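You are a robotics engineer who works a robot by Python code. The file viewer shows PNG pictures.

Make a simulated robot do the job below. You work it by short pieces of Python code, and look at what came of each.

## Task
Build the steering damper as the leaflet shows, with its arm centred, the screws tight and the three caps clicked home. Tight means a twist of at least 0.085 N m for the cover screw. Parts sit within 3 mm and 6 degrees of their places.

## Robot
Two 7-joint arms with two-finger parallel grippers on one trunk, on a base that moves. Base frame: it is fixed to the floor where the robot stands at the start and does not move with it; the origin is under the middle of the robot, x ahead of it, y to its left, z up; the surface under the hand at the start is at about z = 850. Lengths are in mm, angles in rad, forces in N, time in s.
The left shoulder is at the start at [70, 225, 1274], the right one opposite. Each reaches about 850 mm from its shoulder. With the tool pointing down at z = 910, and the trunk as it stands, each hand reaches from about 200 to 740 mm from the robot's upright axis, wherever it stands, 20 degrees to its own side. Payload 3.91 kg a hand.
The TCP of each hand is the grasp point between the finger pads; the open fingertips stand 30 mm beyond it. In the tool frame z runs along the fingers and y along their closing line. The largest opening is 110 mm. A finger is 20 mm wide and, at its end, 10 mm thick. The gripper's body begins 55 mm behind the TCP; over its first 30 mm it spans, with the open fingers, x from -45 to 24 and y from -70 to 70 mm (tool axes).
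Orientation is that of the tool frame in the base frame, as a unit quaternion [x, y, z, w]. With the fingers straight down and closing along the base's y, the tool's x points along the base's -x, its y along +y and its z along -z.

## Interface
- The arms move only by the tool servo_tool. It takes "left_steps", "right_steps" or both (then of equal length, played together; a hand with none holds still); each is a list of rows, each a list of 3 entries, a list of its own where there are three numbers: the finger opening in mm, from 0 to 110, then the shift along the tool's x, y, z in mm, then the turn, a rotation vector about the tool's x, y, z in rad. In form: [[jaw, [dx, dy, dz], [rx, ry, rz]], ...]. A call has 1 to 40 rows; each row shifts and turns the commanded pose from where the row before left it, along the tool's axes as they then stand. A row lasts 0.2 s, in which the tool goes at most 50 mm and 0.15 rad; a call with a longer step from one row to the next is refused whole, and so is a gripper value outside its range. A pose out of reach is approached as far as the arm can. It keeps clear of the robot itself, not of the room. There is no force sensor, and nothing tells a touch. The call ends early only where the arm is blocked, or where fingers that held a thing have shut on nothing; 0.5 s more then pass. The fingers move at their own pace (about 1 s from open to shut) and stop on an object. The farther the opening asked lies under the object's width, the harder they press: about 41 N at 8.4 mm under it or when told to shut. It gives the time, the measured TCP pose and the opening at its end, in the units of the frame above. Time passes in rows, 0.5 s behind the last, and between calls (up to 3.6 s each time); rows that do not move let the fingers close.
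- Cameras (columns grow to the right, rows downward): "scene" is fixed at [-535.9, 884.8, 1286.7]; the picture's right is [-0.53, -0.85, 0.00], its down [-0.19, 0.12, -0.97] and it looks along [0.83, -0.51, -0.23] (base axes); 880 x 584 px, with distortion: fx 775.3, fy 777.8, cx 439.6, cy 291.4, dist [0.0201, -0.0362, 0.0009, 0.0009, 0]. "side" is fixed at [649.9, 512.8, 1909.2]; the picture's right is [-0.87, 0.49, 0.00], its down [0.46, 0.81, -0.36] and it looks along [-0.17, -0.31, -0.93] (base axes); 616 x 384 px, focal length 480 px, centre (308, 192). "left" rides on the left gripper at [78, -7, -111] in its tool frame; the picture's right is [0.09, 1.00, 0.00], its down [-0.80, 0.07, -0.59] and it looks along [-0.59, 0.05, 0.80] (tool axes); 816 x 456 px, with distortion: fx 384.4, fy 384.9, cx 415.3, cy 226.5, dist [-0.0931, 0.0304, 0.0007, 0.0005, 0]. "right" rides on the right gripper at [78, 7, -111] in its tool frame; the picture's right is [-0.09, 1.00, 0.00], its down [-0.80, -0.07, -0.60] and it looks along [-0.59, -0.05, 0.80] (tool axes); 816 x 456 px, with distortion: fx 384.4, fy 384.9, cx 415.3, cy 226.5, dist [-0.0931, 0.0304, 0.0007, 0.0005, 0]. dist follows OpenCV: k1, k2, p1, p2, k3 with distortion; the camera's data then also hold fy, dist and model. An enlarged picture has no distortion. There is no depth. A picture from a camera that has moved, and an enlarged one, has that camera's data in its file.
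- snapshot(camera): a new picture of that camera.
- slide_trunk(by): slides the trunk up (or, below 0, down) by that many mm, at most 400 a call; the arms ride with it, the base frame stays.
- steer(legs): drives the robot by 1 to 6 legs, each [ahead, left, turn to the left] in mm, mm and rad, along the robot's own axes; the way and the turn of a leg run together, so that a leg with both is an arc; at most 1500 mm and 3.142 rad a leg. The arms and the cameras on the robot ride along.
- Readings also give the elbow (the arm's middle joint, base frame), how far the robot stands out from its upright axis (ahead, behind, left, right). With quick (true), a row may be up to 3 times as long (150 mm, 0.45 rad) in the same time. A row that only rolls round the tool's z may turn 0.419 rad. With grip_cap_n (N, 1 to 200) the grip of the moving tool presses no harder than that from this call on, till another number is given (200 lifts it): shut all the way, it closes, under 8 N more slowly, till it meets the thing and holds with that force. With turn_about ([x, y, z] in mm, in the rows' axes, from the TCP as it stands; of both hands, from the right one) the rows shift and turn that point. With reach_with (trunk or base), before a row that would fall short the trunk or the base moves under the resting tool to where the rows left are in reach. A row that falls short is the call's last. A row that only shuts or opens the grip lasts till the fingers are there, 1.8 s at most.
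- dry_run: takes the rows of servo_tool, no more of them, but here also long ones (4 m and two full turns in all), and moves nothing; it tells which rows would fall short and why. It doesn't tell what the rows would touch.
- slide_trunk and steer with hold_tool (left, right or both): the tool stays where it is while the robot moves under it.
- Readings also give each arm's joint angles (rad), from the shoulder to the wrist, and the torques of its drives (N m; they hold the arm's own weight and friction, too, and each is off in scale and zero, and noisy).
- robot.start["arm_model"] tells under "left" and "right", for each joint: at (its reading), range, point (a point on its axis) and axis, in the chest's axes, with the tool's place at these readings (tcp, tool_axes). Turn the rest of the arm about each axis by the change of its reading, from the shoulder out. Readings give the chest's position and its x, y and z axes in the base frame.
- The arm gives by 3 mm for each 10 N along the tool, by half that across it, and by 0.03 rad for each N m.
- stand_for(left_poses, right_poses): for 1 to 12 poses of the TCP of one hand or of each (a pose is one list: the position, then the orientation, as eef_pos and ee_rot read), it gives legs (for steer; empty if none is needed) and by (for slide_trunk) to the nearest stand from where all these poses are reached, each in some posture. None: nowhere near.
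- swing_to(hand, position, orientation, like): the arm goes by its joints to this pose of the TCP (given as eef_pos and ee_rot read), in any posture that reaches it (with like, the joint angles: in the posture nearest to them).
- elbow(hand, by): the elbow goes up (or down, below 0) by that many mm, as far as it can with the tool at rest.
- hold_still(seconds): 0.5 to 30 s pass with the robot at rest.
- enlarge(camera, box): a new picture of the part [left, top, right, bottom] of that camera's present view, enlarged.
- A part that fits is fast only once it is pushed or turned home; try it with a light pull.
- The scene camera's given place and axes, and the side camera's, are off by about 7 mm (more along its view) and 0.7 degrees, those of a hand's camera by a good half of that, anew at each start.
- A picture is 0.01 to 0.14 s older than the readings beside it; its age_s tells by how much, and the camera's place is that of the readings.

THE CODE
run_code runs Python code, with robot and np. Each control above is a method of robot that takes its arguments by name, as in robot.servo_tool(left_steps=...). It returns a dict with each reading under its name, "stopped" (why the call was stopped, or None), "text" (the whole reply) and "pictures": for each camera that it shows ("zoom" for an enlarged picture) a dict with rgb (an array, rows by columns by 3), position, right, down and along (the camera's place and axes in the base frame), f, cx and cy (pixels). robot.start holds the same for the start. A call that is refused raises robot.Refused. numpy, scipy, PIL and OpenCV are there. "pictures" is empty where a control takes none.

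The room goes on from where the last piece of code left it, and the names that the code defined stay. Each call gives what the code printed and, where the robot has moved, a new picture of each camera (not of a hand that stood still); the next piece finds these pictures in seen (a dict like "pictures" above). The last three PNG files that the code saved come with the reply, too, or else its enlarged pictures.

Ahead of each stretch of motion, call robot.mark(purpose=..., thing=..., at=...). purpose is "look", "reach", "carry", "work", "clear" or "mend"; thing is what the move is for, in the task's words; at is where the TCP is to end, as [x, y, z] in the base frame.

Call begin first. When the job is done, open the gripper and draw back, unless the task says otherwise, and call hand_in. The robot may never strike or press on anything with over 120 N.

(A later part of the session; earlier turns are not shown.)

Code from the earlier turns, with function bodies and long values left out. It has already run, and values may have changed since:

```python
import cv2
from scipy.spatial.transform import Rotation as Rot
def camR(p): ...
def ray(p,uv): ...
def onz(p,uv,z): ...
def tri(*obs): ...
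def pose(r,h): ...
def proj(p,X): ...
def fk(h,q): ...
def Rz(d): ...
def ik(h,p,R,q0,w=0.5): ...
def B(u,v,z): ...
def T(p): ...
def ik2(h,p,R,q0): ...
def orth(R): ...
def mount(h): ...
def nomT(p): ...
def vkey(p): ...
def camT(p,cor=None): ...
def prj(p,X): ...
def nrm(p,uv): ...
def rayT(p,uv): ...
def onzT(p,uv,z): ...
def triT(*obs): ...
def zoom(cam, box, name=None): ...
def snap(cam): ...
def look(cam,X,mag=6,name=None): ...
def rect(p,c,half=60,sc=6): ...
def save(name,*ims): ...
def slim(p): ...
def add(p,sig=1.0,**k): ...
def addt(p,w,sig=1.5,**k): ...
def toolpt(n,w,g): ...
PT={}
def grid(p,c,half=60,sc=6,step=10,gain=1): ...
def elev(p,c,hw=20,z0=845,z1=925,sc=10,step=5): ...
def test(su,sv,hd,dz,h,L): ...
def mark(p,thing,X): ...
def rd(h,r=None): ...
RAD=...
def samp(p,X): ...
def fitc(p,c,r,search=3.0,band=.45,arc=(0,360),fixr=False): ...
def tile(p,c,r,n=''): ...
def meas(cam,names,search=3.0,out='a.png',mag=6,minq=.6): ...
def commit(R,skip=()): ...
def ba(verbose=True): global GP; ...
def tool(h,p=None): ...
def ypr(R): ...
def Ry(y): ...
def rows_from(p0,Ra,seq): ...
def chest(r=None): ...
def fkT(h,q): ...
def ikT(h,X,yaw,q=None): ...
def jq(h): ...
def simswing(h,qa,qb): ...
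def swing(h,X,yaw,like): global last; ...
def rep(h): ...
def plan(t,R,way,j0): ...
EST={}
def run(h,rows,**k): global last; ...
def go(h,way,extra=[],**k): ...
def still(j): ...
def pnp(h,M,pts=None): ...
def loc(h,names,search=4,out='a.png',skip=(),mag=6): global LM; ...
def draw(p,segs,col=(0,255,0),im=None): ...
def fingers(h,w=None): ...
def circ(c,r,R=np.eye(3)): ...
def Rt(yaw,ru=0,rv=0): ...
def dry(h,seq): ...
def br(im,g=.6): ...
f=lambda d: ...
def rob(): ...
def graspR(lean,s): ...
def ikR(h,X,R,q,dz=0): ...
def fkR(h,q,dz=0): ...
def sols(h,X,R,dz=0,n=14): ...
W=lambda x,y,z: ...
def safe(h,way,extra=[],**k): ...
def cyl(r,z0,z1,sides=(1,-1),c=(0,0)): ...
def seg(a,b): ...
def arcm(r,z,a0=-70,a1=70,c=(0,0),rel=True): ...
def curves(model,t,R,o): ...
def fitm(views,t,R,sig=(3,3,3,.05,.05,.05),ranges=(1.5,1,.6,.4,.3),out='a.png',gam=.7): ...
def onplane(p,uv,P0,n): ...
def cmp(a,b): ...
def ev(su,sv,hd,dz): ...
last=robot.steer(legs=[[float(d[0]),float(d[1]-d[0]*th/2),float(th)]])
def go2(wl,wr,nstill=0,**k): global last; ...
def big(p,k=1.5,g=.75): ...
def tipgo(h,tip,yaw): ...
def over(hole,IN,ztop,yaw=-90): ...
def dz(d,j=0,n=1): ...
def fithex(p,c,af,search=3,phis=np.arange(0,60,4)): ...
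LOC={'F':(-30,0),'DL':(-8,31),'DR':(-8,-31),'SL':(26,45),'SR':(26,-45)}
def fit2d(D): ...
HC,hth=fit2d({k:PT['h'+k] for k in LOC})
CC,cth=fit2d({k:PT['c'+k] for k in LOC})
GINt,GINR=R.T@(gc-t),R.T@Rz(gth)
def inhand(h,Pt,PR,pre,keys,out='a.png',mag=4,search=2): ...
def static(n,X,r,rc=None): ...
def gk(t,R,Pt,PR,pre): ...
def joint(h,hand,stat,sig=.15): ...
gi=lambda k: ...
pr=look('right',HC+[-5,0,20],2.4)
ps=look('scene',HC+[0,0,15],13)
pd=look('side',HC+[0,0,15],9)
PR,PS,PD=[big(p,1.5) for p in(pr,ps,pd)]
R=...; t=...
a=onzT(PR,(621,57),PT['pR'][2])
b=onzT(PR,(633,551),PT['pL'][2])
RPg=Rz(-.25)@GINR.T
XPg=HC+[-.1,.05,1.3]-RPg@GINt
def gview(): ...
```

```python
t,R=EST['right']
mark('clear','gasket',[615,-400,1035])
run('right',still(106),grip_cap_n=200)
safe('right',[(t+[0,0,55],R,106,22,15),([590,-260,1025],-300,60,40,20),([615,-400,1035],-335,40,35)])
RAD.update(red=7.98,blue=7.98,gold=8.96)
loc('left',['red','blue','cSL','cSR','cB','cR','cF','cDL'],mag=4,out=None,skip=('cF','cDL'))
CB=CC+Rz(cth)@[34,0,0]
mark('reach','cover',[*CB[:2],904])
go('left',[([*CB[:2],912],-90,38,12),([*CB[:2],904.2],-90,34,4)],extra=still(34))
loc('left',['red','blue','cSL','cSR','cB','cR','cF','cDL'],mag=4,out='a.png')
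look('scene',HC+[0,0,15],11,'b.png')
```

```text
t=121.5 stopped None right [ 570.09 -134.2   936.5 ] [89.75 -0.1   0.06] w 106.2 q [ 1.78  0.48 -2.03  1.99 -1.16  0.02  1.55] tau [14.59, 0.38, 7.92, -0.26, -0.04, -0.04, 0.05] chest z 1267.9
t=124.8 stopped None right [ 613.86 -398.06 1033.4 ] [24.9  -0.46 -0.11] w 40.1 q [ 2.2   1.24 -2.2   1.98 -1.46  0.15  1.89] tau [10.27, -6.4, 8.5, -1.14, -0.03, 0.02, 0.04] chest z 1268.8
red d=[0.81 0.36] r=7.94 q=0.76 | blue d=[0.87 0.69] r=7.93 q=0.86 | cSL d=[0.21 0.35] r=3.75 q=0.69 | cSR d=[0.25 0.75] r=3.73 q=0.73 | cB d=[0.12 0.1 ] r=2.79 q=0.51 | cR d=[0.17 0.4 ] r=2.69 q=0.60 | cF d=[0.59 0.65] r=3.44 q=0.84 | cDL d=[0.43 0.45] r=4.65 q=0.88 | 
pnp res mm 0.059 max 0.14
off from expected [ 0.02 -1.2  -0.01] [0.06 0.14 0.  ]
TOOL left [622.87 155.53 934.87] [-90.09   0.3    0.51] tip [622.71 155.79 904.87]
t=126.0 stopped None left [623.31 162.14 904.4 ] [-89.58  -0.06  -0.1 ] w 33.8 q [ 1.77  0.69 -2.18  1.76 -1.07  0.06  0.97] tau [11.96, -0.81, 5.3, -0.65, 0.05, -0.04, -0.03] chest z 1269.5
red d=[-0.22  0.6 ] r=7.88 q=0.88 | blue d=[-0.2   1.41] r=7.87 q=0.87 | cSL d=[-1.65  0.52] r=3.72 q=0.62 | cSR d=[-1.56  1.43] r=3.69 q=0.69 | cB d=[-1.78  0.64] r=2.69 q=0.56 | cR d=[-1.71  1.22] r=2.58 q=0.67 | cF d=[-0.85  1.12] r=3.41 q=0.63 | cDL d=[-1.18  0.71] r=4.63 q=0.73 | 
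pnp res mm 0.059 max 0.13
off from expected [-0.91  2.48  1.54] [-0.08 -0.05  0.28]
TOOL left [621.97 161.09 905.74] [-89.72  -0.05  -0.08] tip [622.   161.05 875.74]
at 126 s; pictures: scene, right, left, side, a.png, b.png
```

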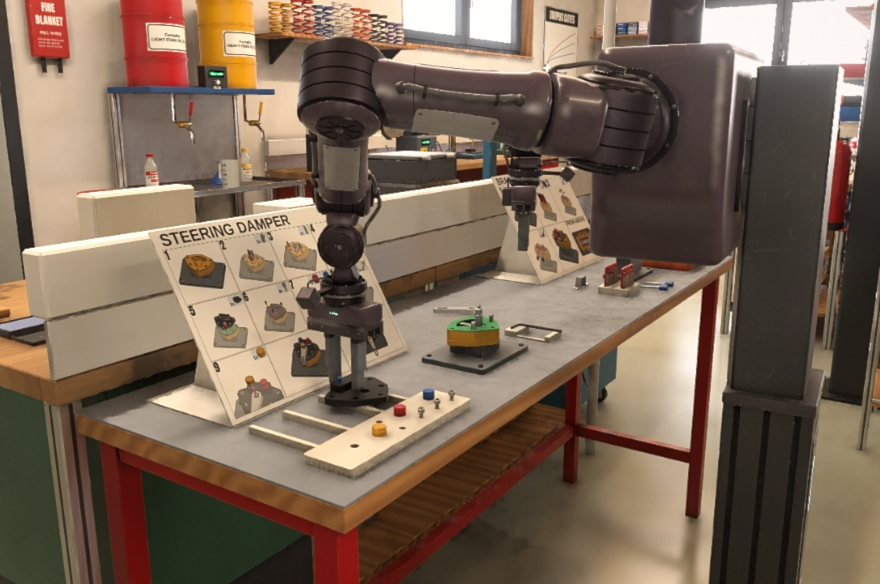

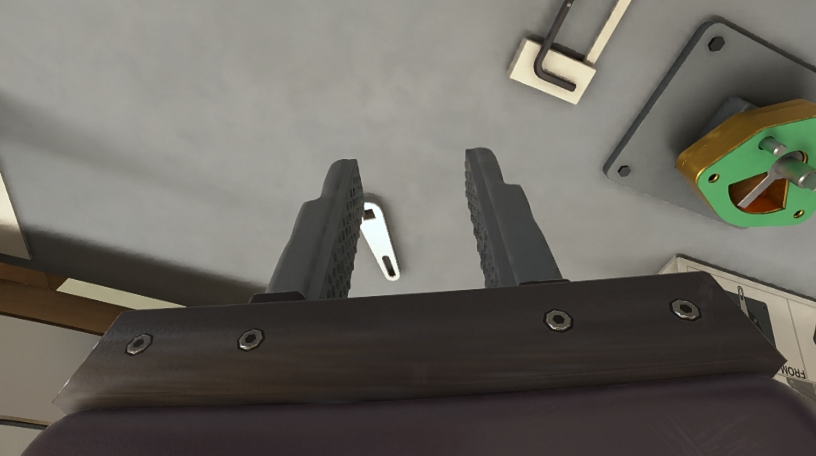

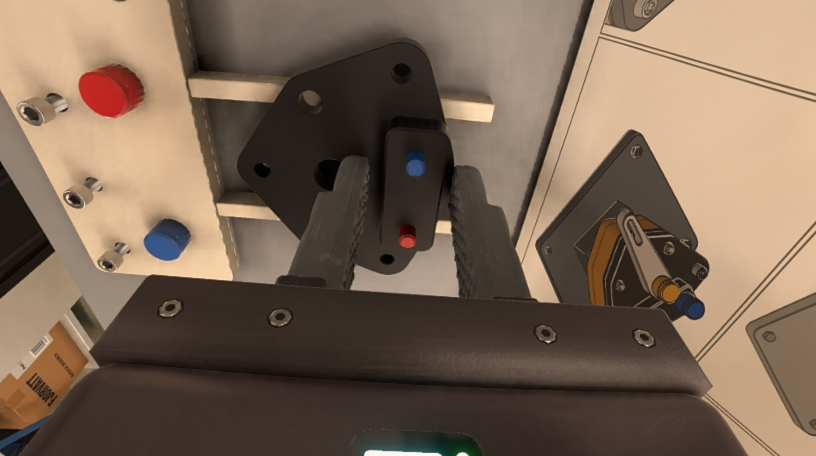

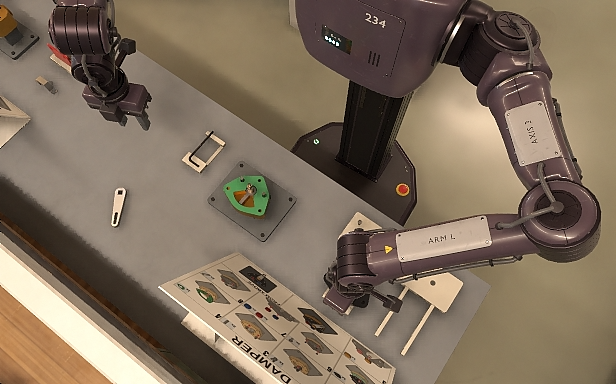

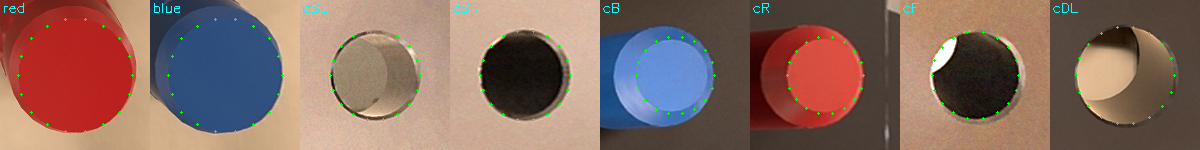

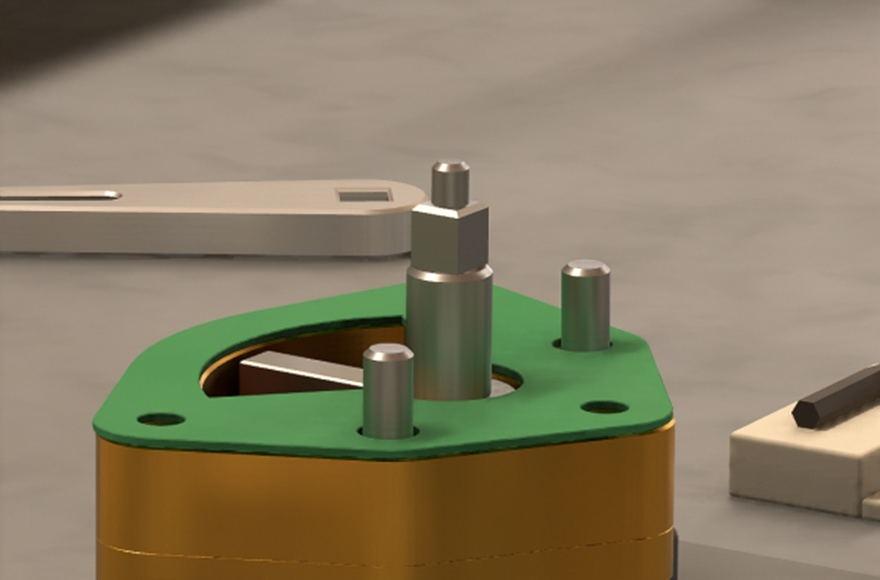

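```python
go('left',[([CB[0],CB[1]+.8,904.2],-90,34,5)],extra=still(0))
assert 21<last['left_gripper_width']<25
RAD.update(cB=2.52,cR=2.52)
loc('left',['cSL','cSR','cB','cR','cF','cDL'],mag=4,out='a.png')
t,R=EST['left'];CINt,CINR=R.T@(CC-t),R.T@Rz(cth);print(CINt)
RPc=Rz(-.1)@CINR.T;XPc=HC+[0,0,11.2]-RPc@CINt
mark('carry','cover',XPc)
safe('left',[(t+[0,0,14],R,0,5)])
inhand('left',CINt,CINR,'c',['F','DL','SL','SR'],'b.png')
t,R=tool('left');ps=look('scene',t+R@CINt,9,'c.png')
```

```text
t=127.6 stopped None left [623.48 160.85 903.9 ] [-90.09  -0.12  -0.19] w 23.3 q [ 1.77  0.69 -2.18  1.76 -1.06  0.06  0.96] tau [12.13, -0.8, 5.64, -1.5, -0.13, -0.06, -0.03] chest z 1269.4
cSL d=[0.5  0.81] r=3.75 q=0.82 | cSR d=[0.54 1.11] r=3.68 q=0.61 | cB d=[0.37 0.73] r=2.72 q=0.53 | cR d=[0.46 1.03] r=2.60 q=0.64 | cF d=[1.01 1.14] r=3.43 q=0.66 | cDL d=[0.79 0.94] r=4.64 q=0.88 | 
pnp res mm 0.049 max 0.1
off from expected [ 0.1  -0.71 -0.15] [-0.12  0.07 -0.14]
TOOL left [622.98 158.7  904.05] [-90.14   0.07  -0.12] tip [622.94 158.64 874.05]
[ -0.15 -34.06  32.2 ]
t=128.5 stopped None left [623.54 161.7  918.1 ] [-90.15  -0.12  -0.19] w 23.3 q [ 1.8   0.7  -2.17  1.78 -1.09  0.07  0.97] tau [12.0, -0.88, 5.63, -1.68, -0.06, 0.02, -0.09] chest z 1269.4
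F [0.09 0.03] 3.46 0.66 | DL [0.03 0.06] 4.67 0.78 | SL [-0.06  0.1 ] 3.48 0.91 | SR [ 0.06 -0.04] 3.72 0.67 |
at 129 s; pictures: scene, left, side, a.png, b.png, c.png
```

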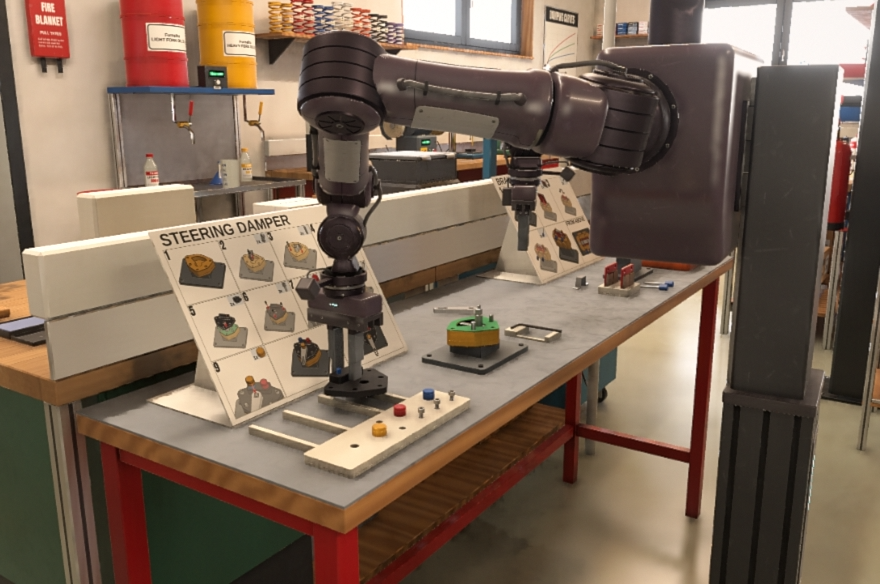

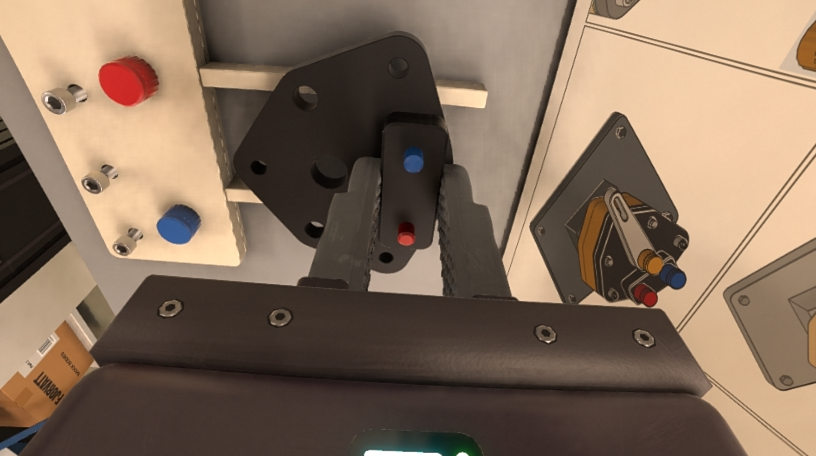

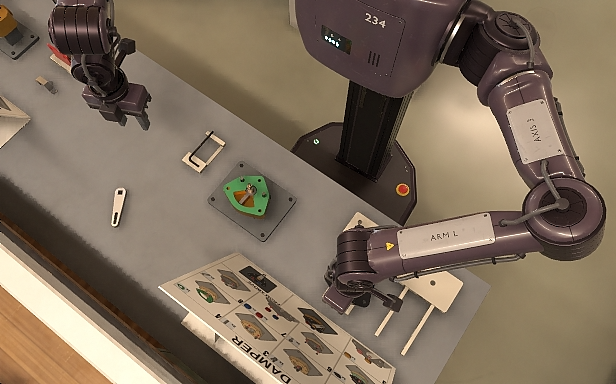

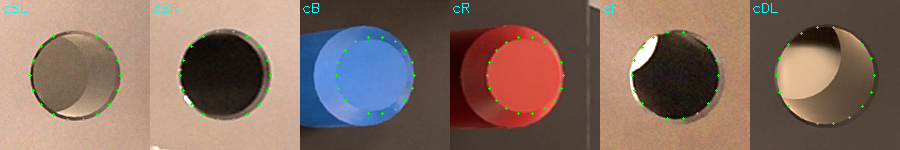

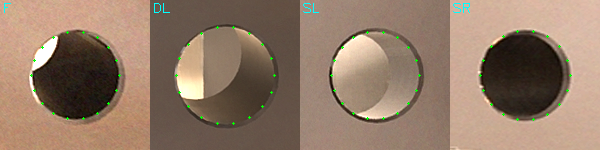

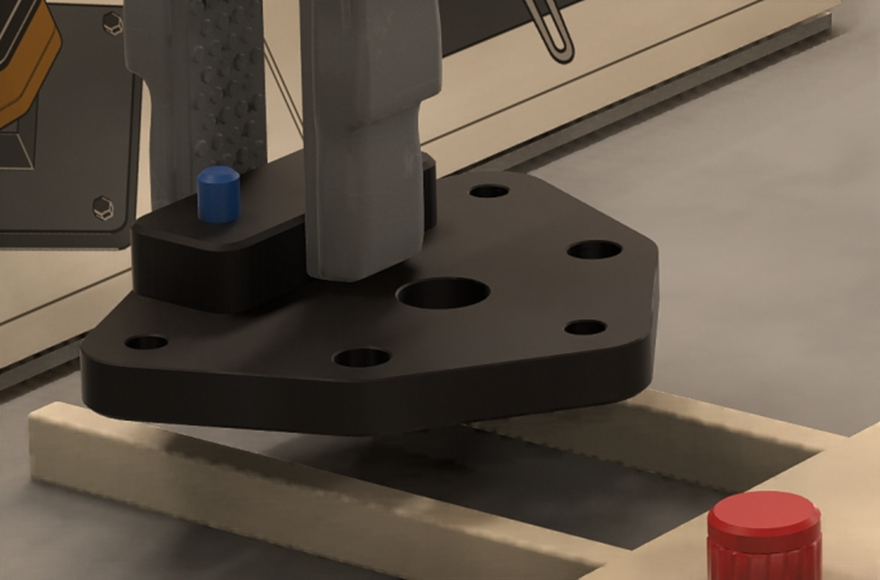

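```python
t,R=EST['left']
safe('left',[(t+[-6,-25,40],R,0,20,12),(XPc+[0,70,58],RPc,0,32,15),(XPc+[0,0,54],RPc,0,18,5),(XPc+[0,0,43],RPc,0,4)],extra=still(0)*3)
assert last['left_gripper_width']>22
ci=lambda k:CINt+CINR@np.array({'C':(0,0,0),'B':(34,17,20),'R':(34,-17,20)}[k] if k not in LOC else (*LOC[k],0),float)
def three(h,X,mags=(1.7,11,8),model=None):
    global PR,PS,PD
    PR,PS,PD=[big(look(c,X,m),1.5,.65) for c,m in zip((h,'scene','side'),mags)]
    for n,p in zip('abc',(PR,PS,PD)): save(n+'.png',p['rgb'] if model is None else draw(p,model))
three('left',HC+[5,0,35])
```

```text
t=132.7 stopped None left [ 599.49 -135.94  994.  ] [-90.15  -0.12  -0.19] w 23.3 q [ 1.84 -0.08 -1.9   1.52 -1.23  0.28  1.53] tau [12.21, 1.27, 5.82, -3.84, 0.06, -0.03, -0.02] chest z 1268.8
at 133 s; pictures: scene, left, side, a.png, b.png, c.png
```

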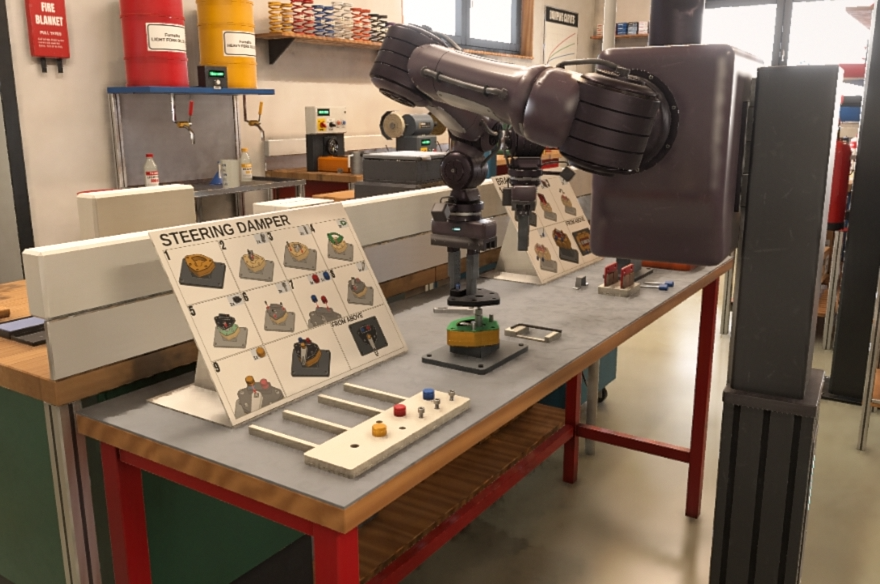

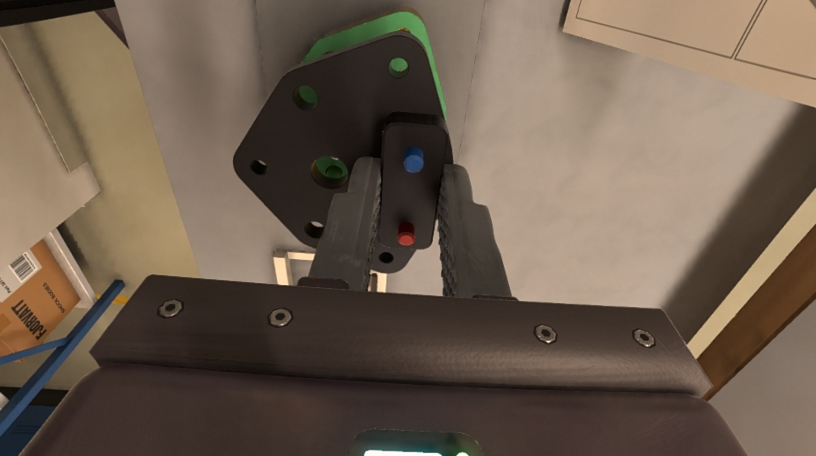

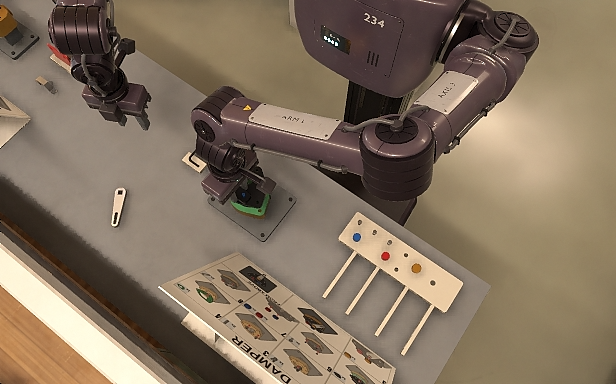

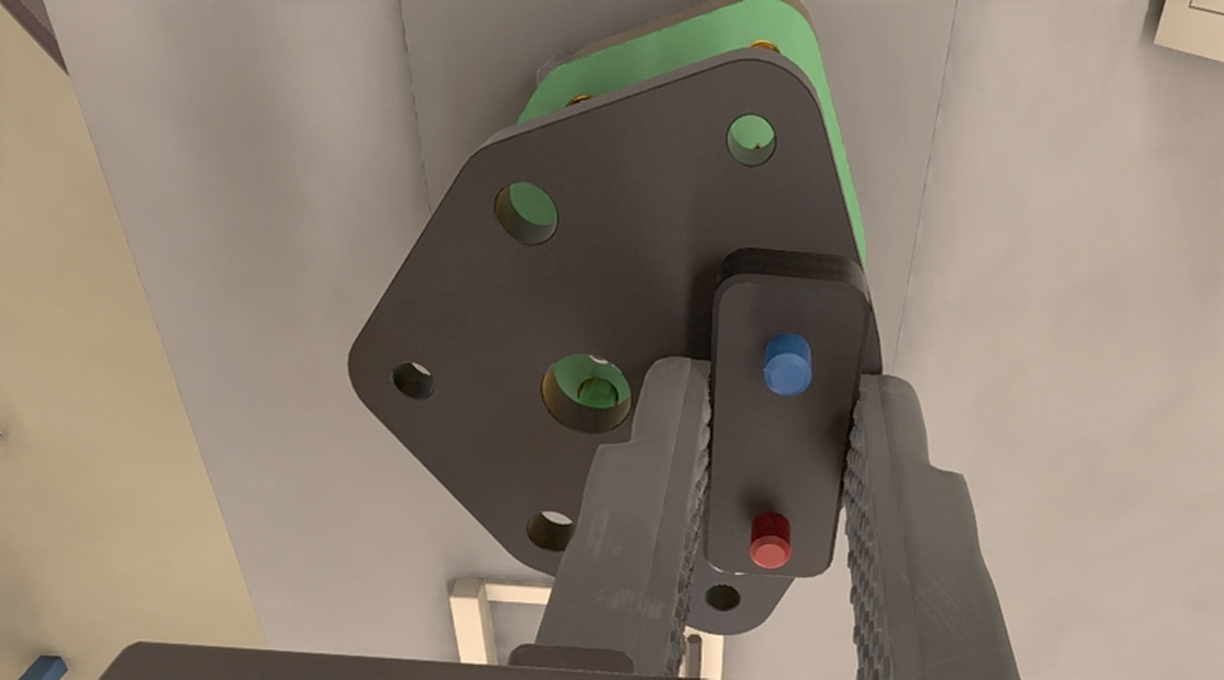

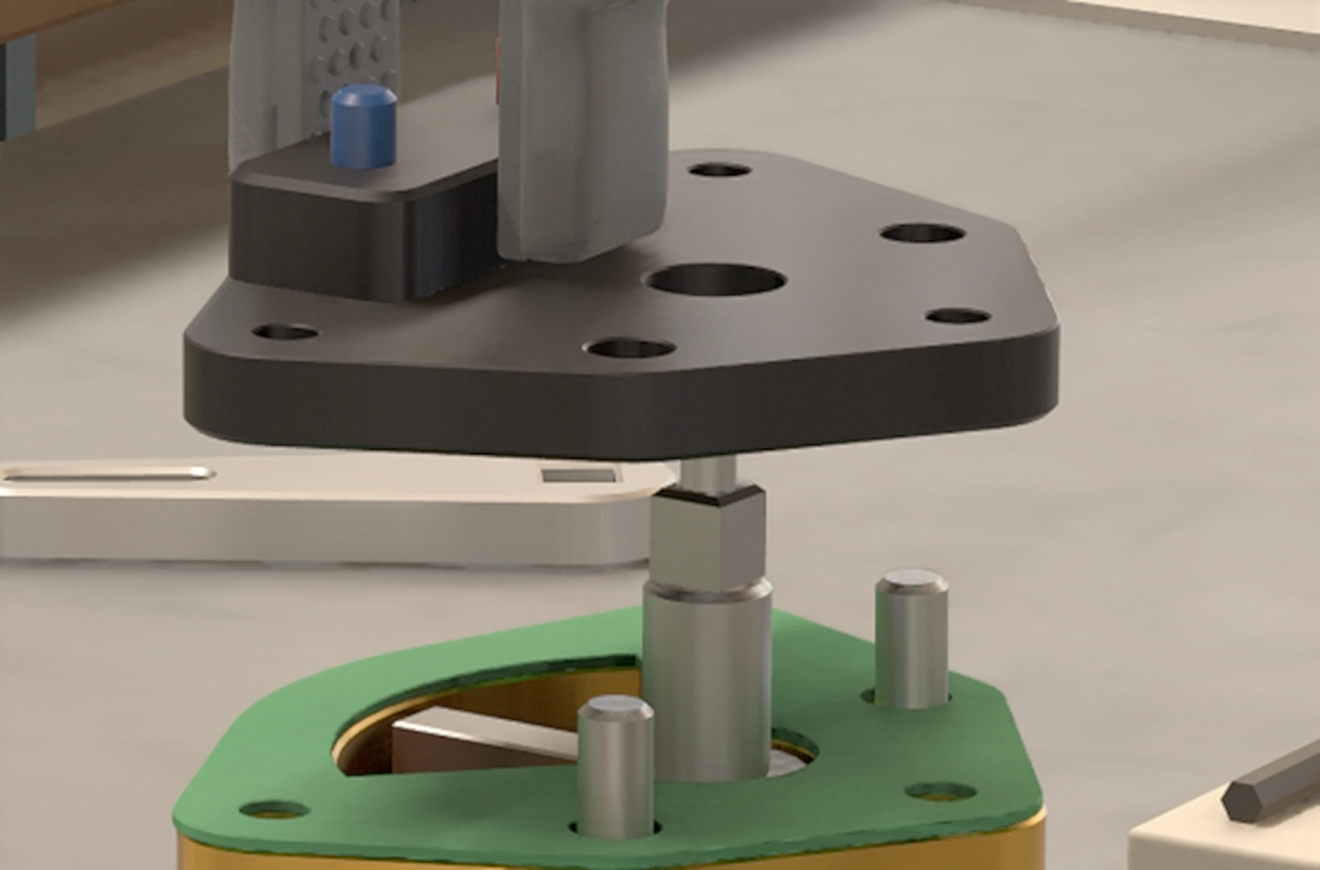

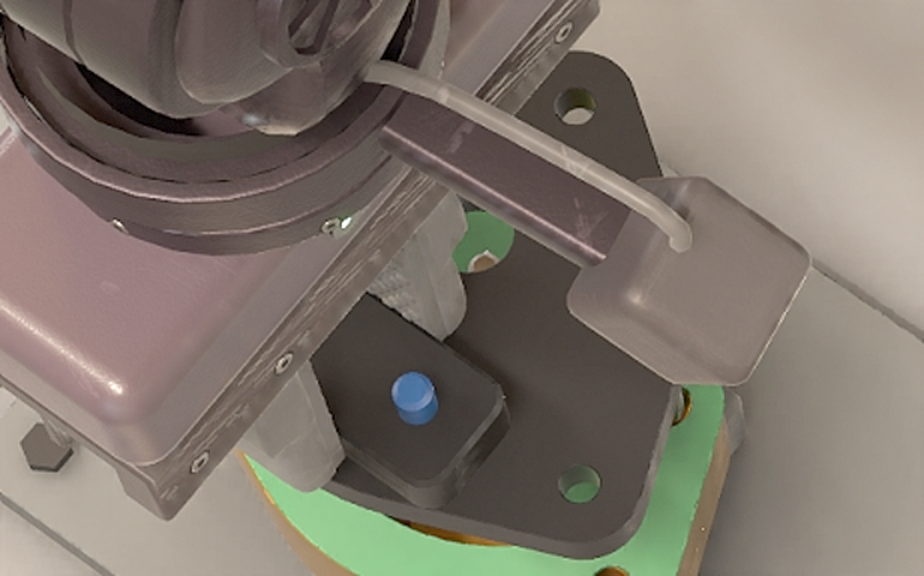

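```python
def cj(sc,sd,hand=[]):
    t,R=joint('left',hand,[(PS,ci(k),v) for k,v in sc.items()]+[(PD,ci(k),v) for k,v in sd.items()]);print('cover-HC',t+R@CINt-HC,np.degrees(Rot.from_matrix(R@CINR).as_rotvec()))
cj(dict(SL=(285,331),DL=(629,348),F=(958,315),C=(714,279),DR=(922,232),SR=(719,169),B=(364,90)),dict(F=(575,106),SL=(579,484),B=(411,388)))
go('left',[(XPc+[0,0,38],RPc,0,3),(XPc+[0,0,30],RPc,0,2.5)],extra=still(0)*2)
three('left',HC+[5,0,30],(2.2,11,8))
```

```text
res [ 0.16 -0.07  0.09 -0.12 -0.1   0.12  0.05  0.01 -0.    0.1   0.05  0.02  0.06 -0.19 -0.04  0.15 -0.03 -0.05  0.09  0.23]
off from expected [-0.31 -0.65 -0.45]
[ 598.3  -136.93  994.28] [-90.17  -0.03  -0.15]
cover-HC [-0.26 -0.75 53.69] [-0.03 -0.1   0.03]
t=134.4 stopped None left [ 598.6  -134.76  981.6 ] [-90.15  -0.12  -0.19] w 23.3 q [ 1.82 -0.08 -1.92  1.51 -1.21  0.27  1.52] tau [12.73, 1.89, 5.81, -2.85, -0.05, 0.04, -0.01] chest z 1268.8
at 134 s; pictures: scene, left, side, a.png, b.png, c.png
```

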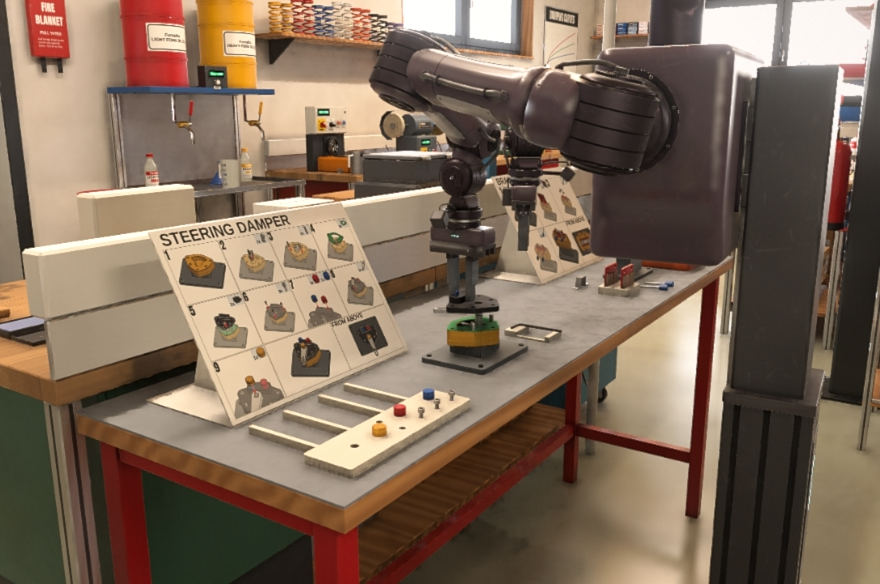

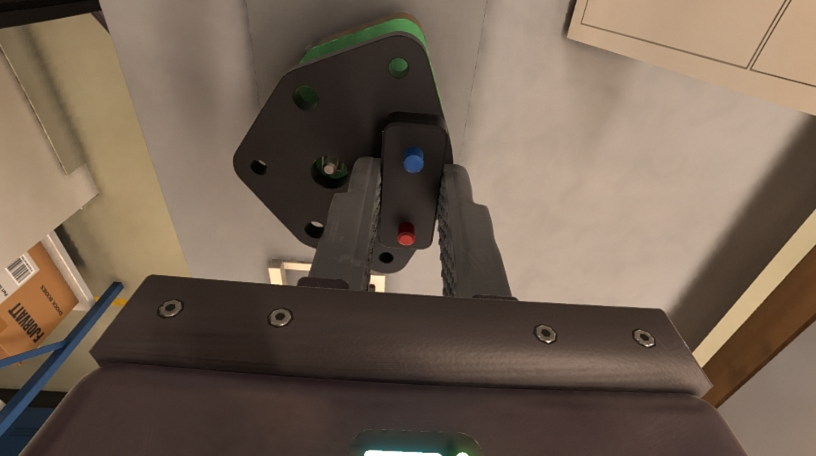

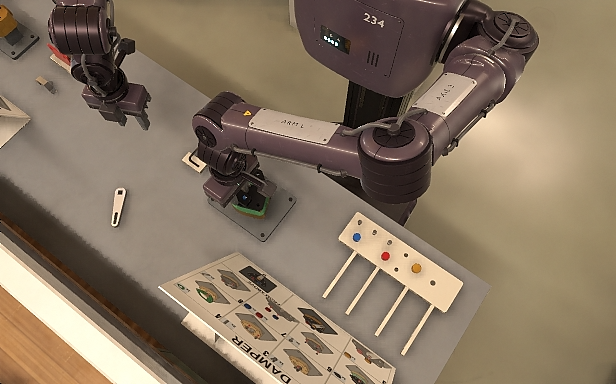

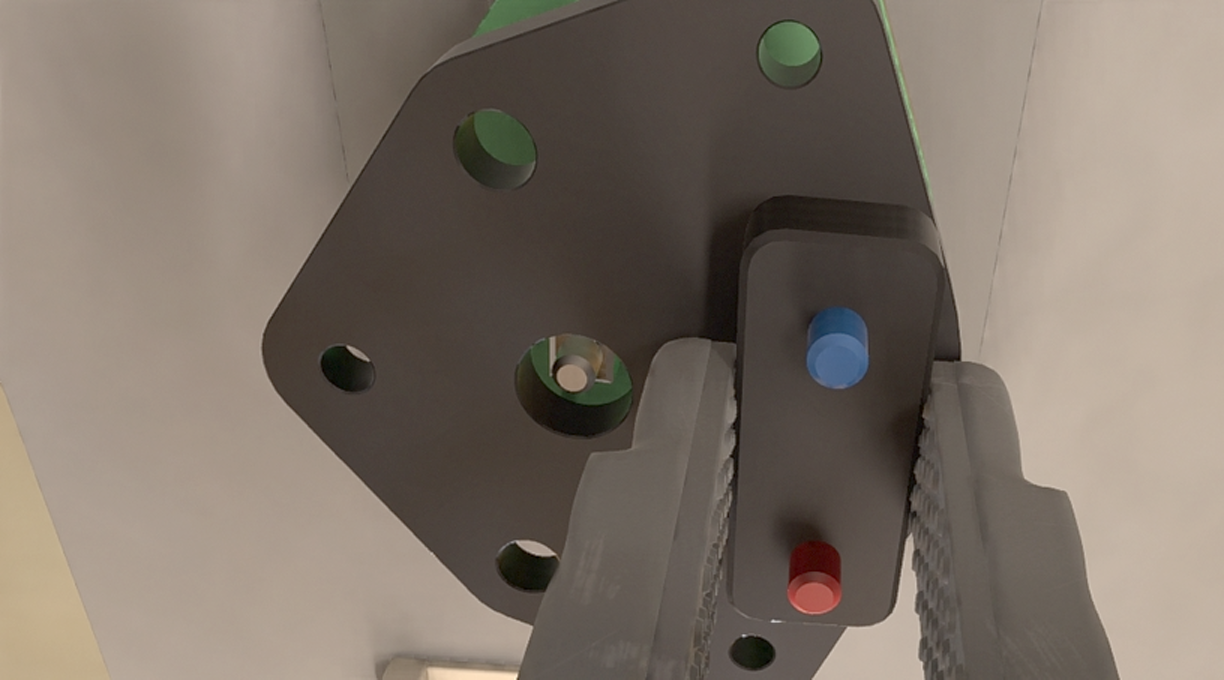

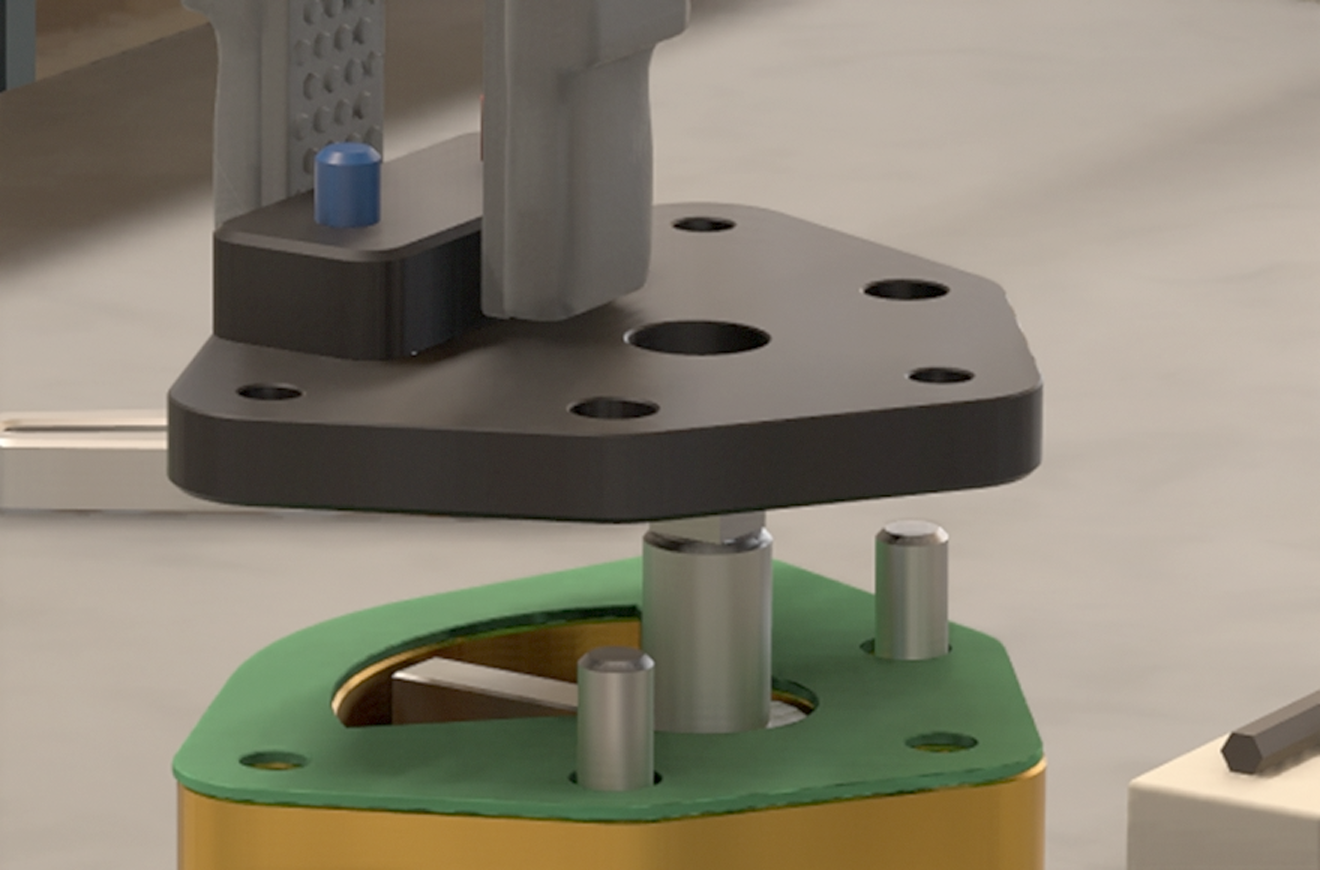

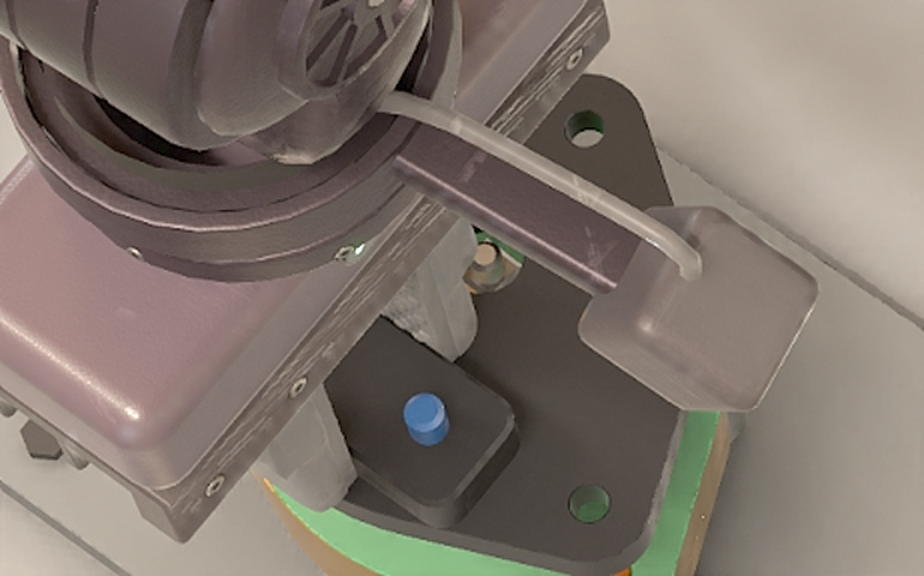

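```python
cj(dict(SL=(269,392),DL=(613,408),F=(941,375),C=(697,338),DR=(906,289),SR=(703,224),B=(348,148)),dict(F=(584,129),SL=(589,504),B=(424,410)),[(PR,PT['pV'],(571,378))])
t,R=EST['left'];e=t+R@CINt-HC;assert abs(e[:2]).max()<1.6
Xa=XPc+np.r_[e[:2]*.25,0]
go('left',[(Xa+[0,0,28.5],RPc,0,2),(Xa+[0,0,15.5],RPc,0,2.5)],extra=still(0)*2)
three('left',HC+[5,0,25],(2.2,11,8))
```

```text
res [ 0.06 -0.11  0.14 -0.11  0.02  0.   -0.11  0.11  0.08 -0.03 -0.11  0.1  -0.02 -0.01  0.02 -0.07  0.09  0.1   0.03 -0.1  -0.05  0.11]
off from expected [0.64 1.04 0.77]
[ 599.26 -135.24  982.5 ] [-90.11  -0.05  -0.18]
cover-HC [ 0.71  0.89 41.9 ] [-0.07 -0.12  0.09]
t=136.6 stopped None left [ 599.91 -135.04  964.4 ] [-90.56   0.09   0.35] w 23.3 q [ 1.8  -0.11 -1.96  1.49 -1.18  0.26  1.51] tau [12.02, 1.23, 5.46, -3.64, -0.08, -0.05, -0.07] chest z 1269.3
at 137 s; pictures: scene, left, side, a.png, b.png, c.png
```

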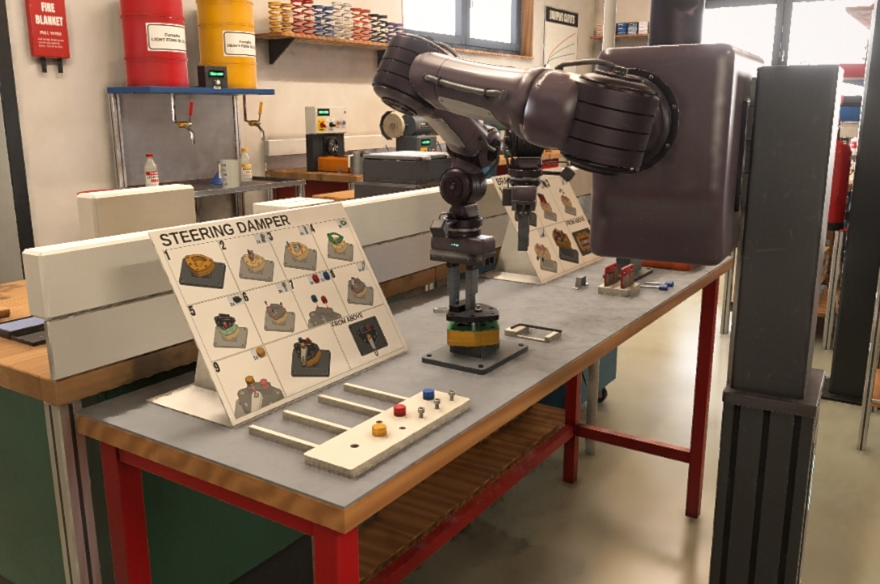

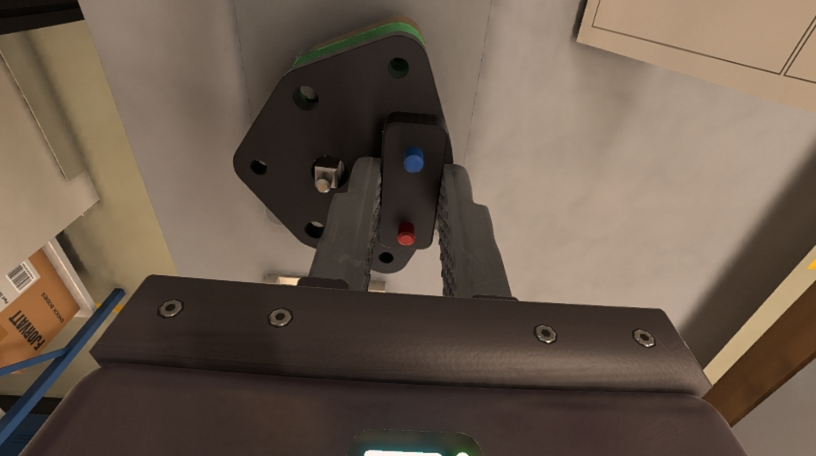

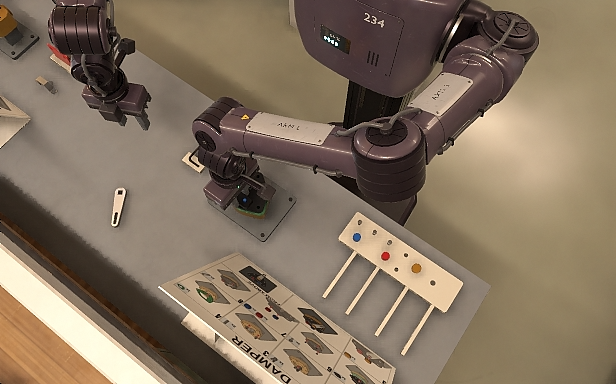

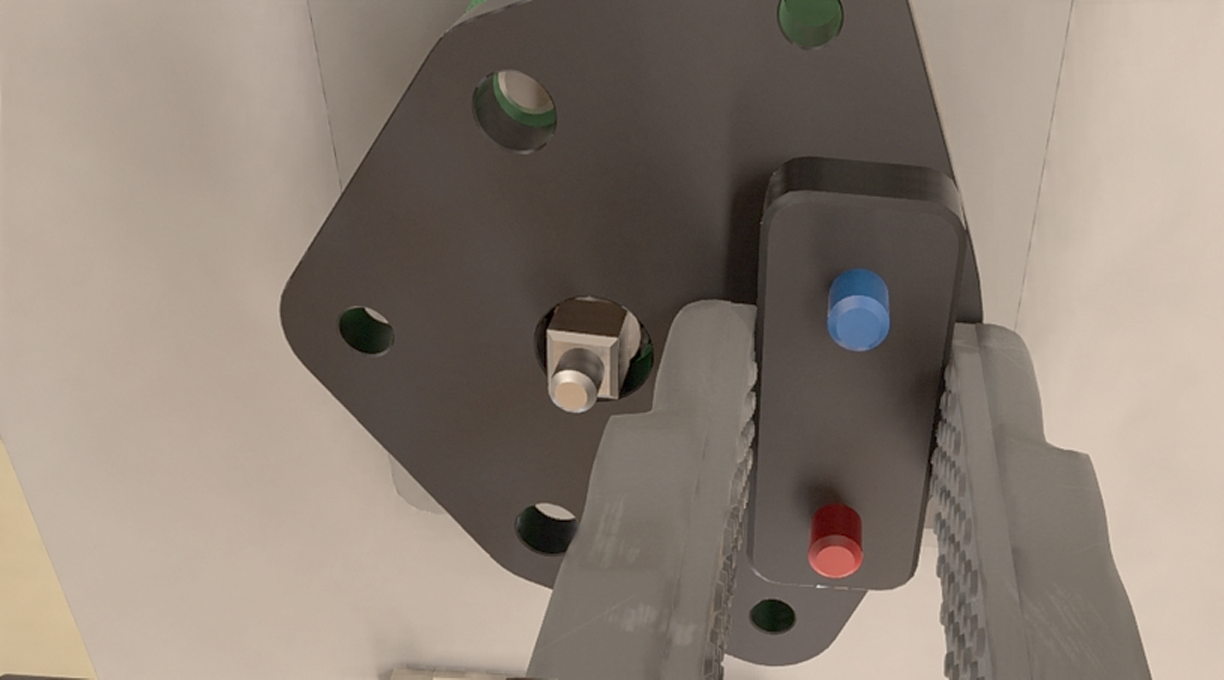

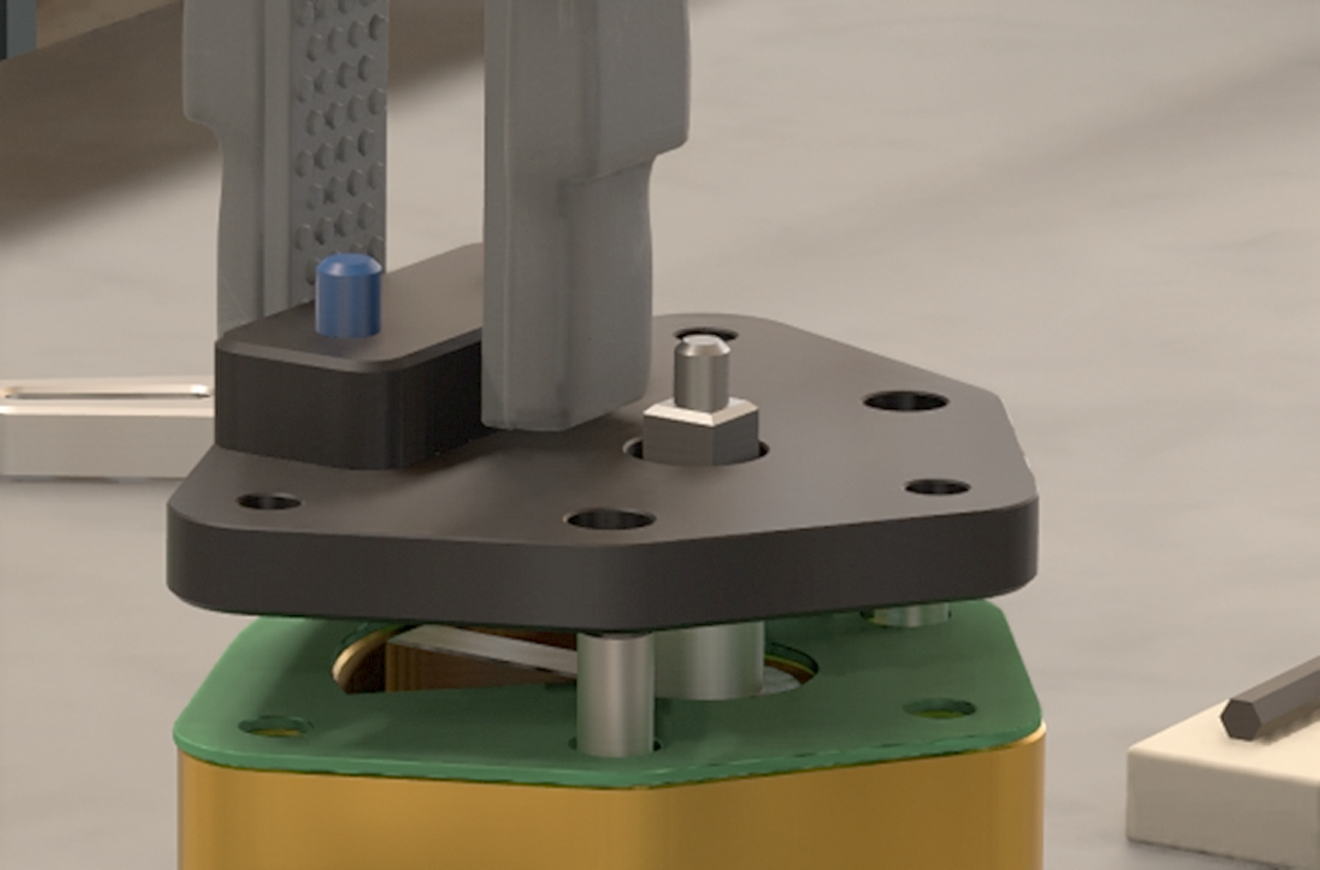

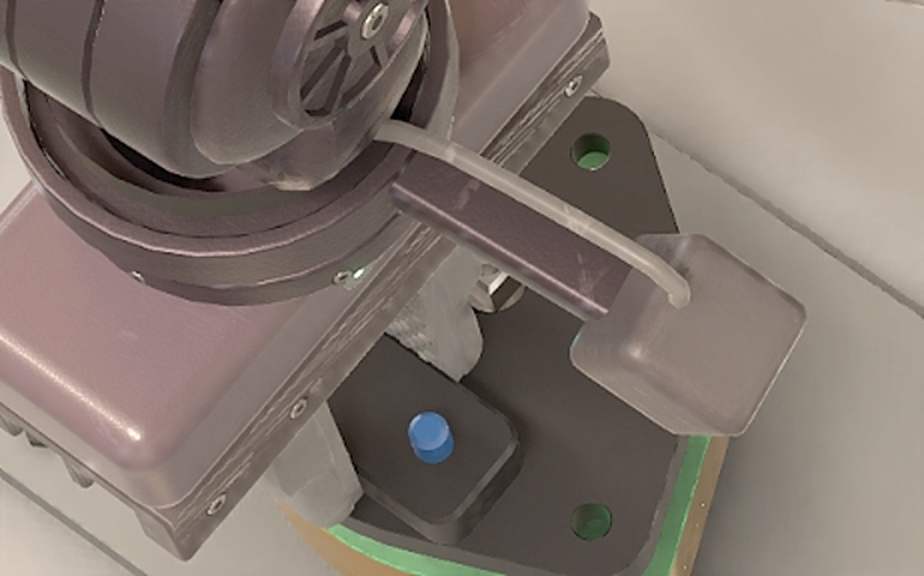

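```python
cj(dict(SL=(268,501),DL=(610,519),F=(937,487),C=(696,448),DR=(905,400),SR=(706,334),B=(349,258)),dict(F=(590,152),SL=(591,521),B=(428,429)))
t,R=EST['left'];e=t+R@CINt-HC;assert abs(e[:2]).max()<2
Xa=XPc+np.r_[e[:2]*.1,0]
mark('carry','cover',XPc)
go('left',[(Xa+[0,0,14.2],RPc,0,1),(Xa+[0,0,11],RPc,0,1.5),(Xa+[0,0,-1],RPc,0,2.5)],extra=still(0)*2)
three('left',HC+[5,0,15],(2.0,11,8))
```

```text
res [ 0.11 -0.1  -0.04 -0.06 -0.07  0.06  0.05  0.03 -0.02  0.11 -0.01  0.01  0.03 -0.06  0.02 -0.01  0.01  0.02 -0.03  0.01]
off from expected [ 0.87 -0.37 -0.98]
[ 599.66 -136.43  966.25] [-90.64   0.16   0.3 ]
cover-HC [ 0.99  0.29 25.78] [ 0.41  0.1  -0.44]
t=138.9 stopped None left [ 598.64 -136.1   950.5 ] [-90.15  -0.06  -0.1 ] w 23.3 q [ 1.77 -0.11 -1.97  1.49 -1.16  0.23  1.52] tau [11.61, 0.84, 5.38, -2.56, 0.06, 0.09, -0.04] chest z 1268.9
at 139 s; pictures: scene, left, side, a.png, b.png, c.png
```

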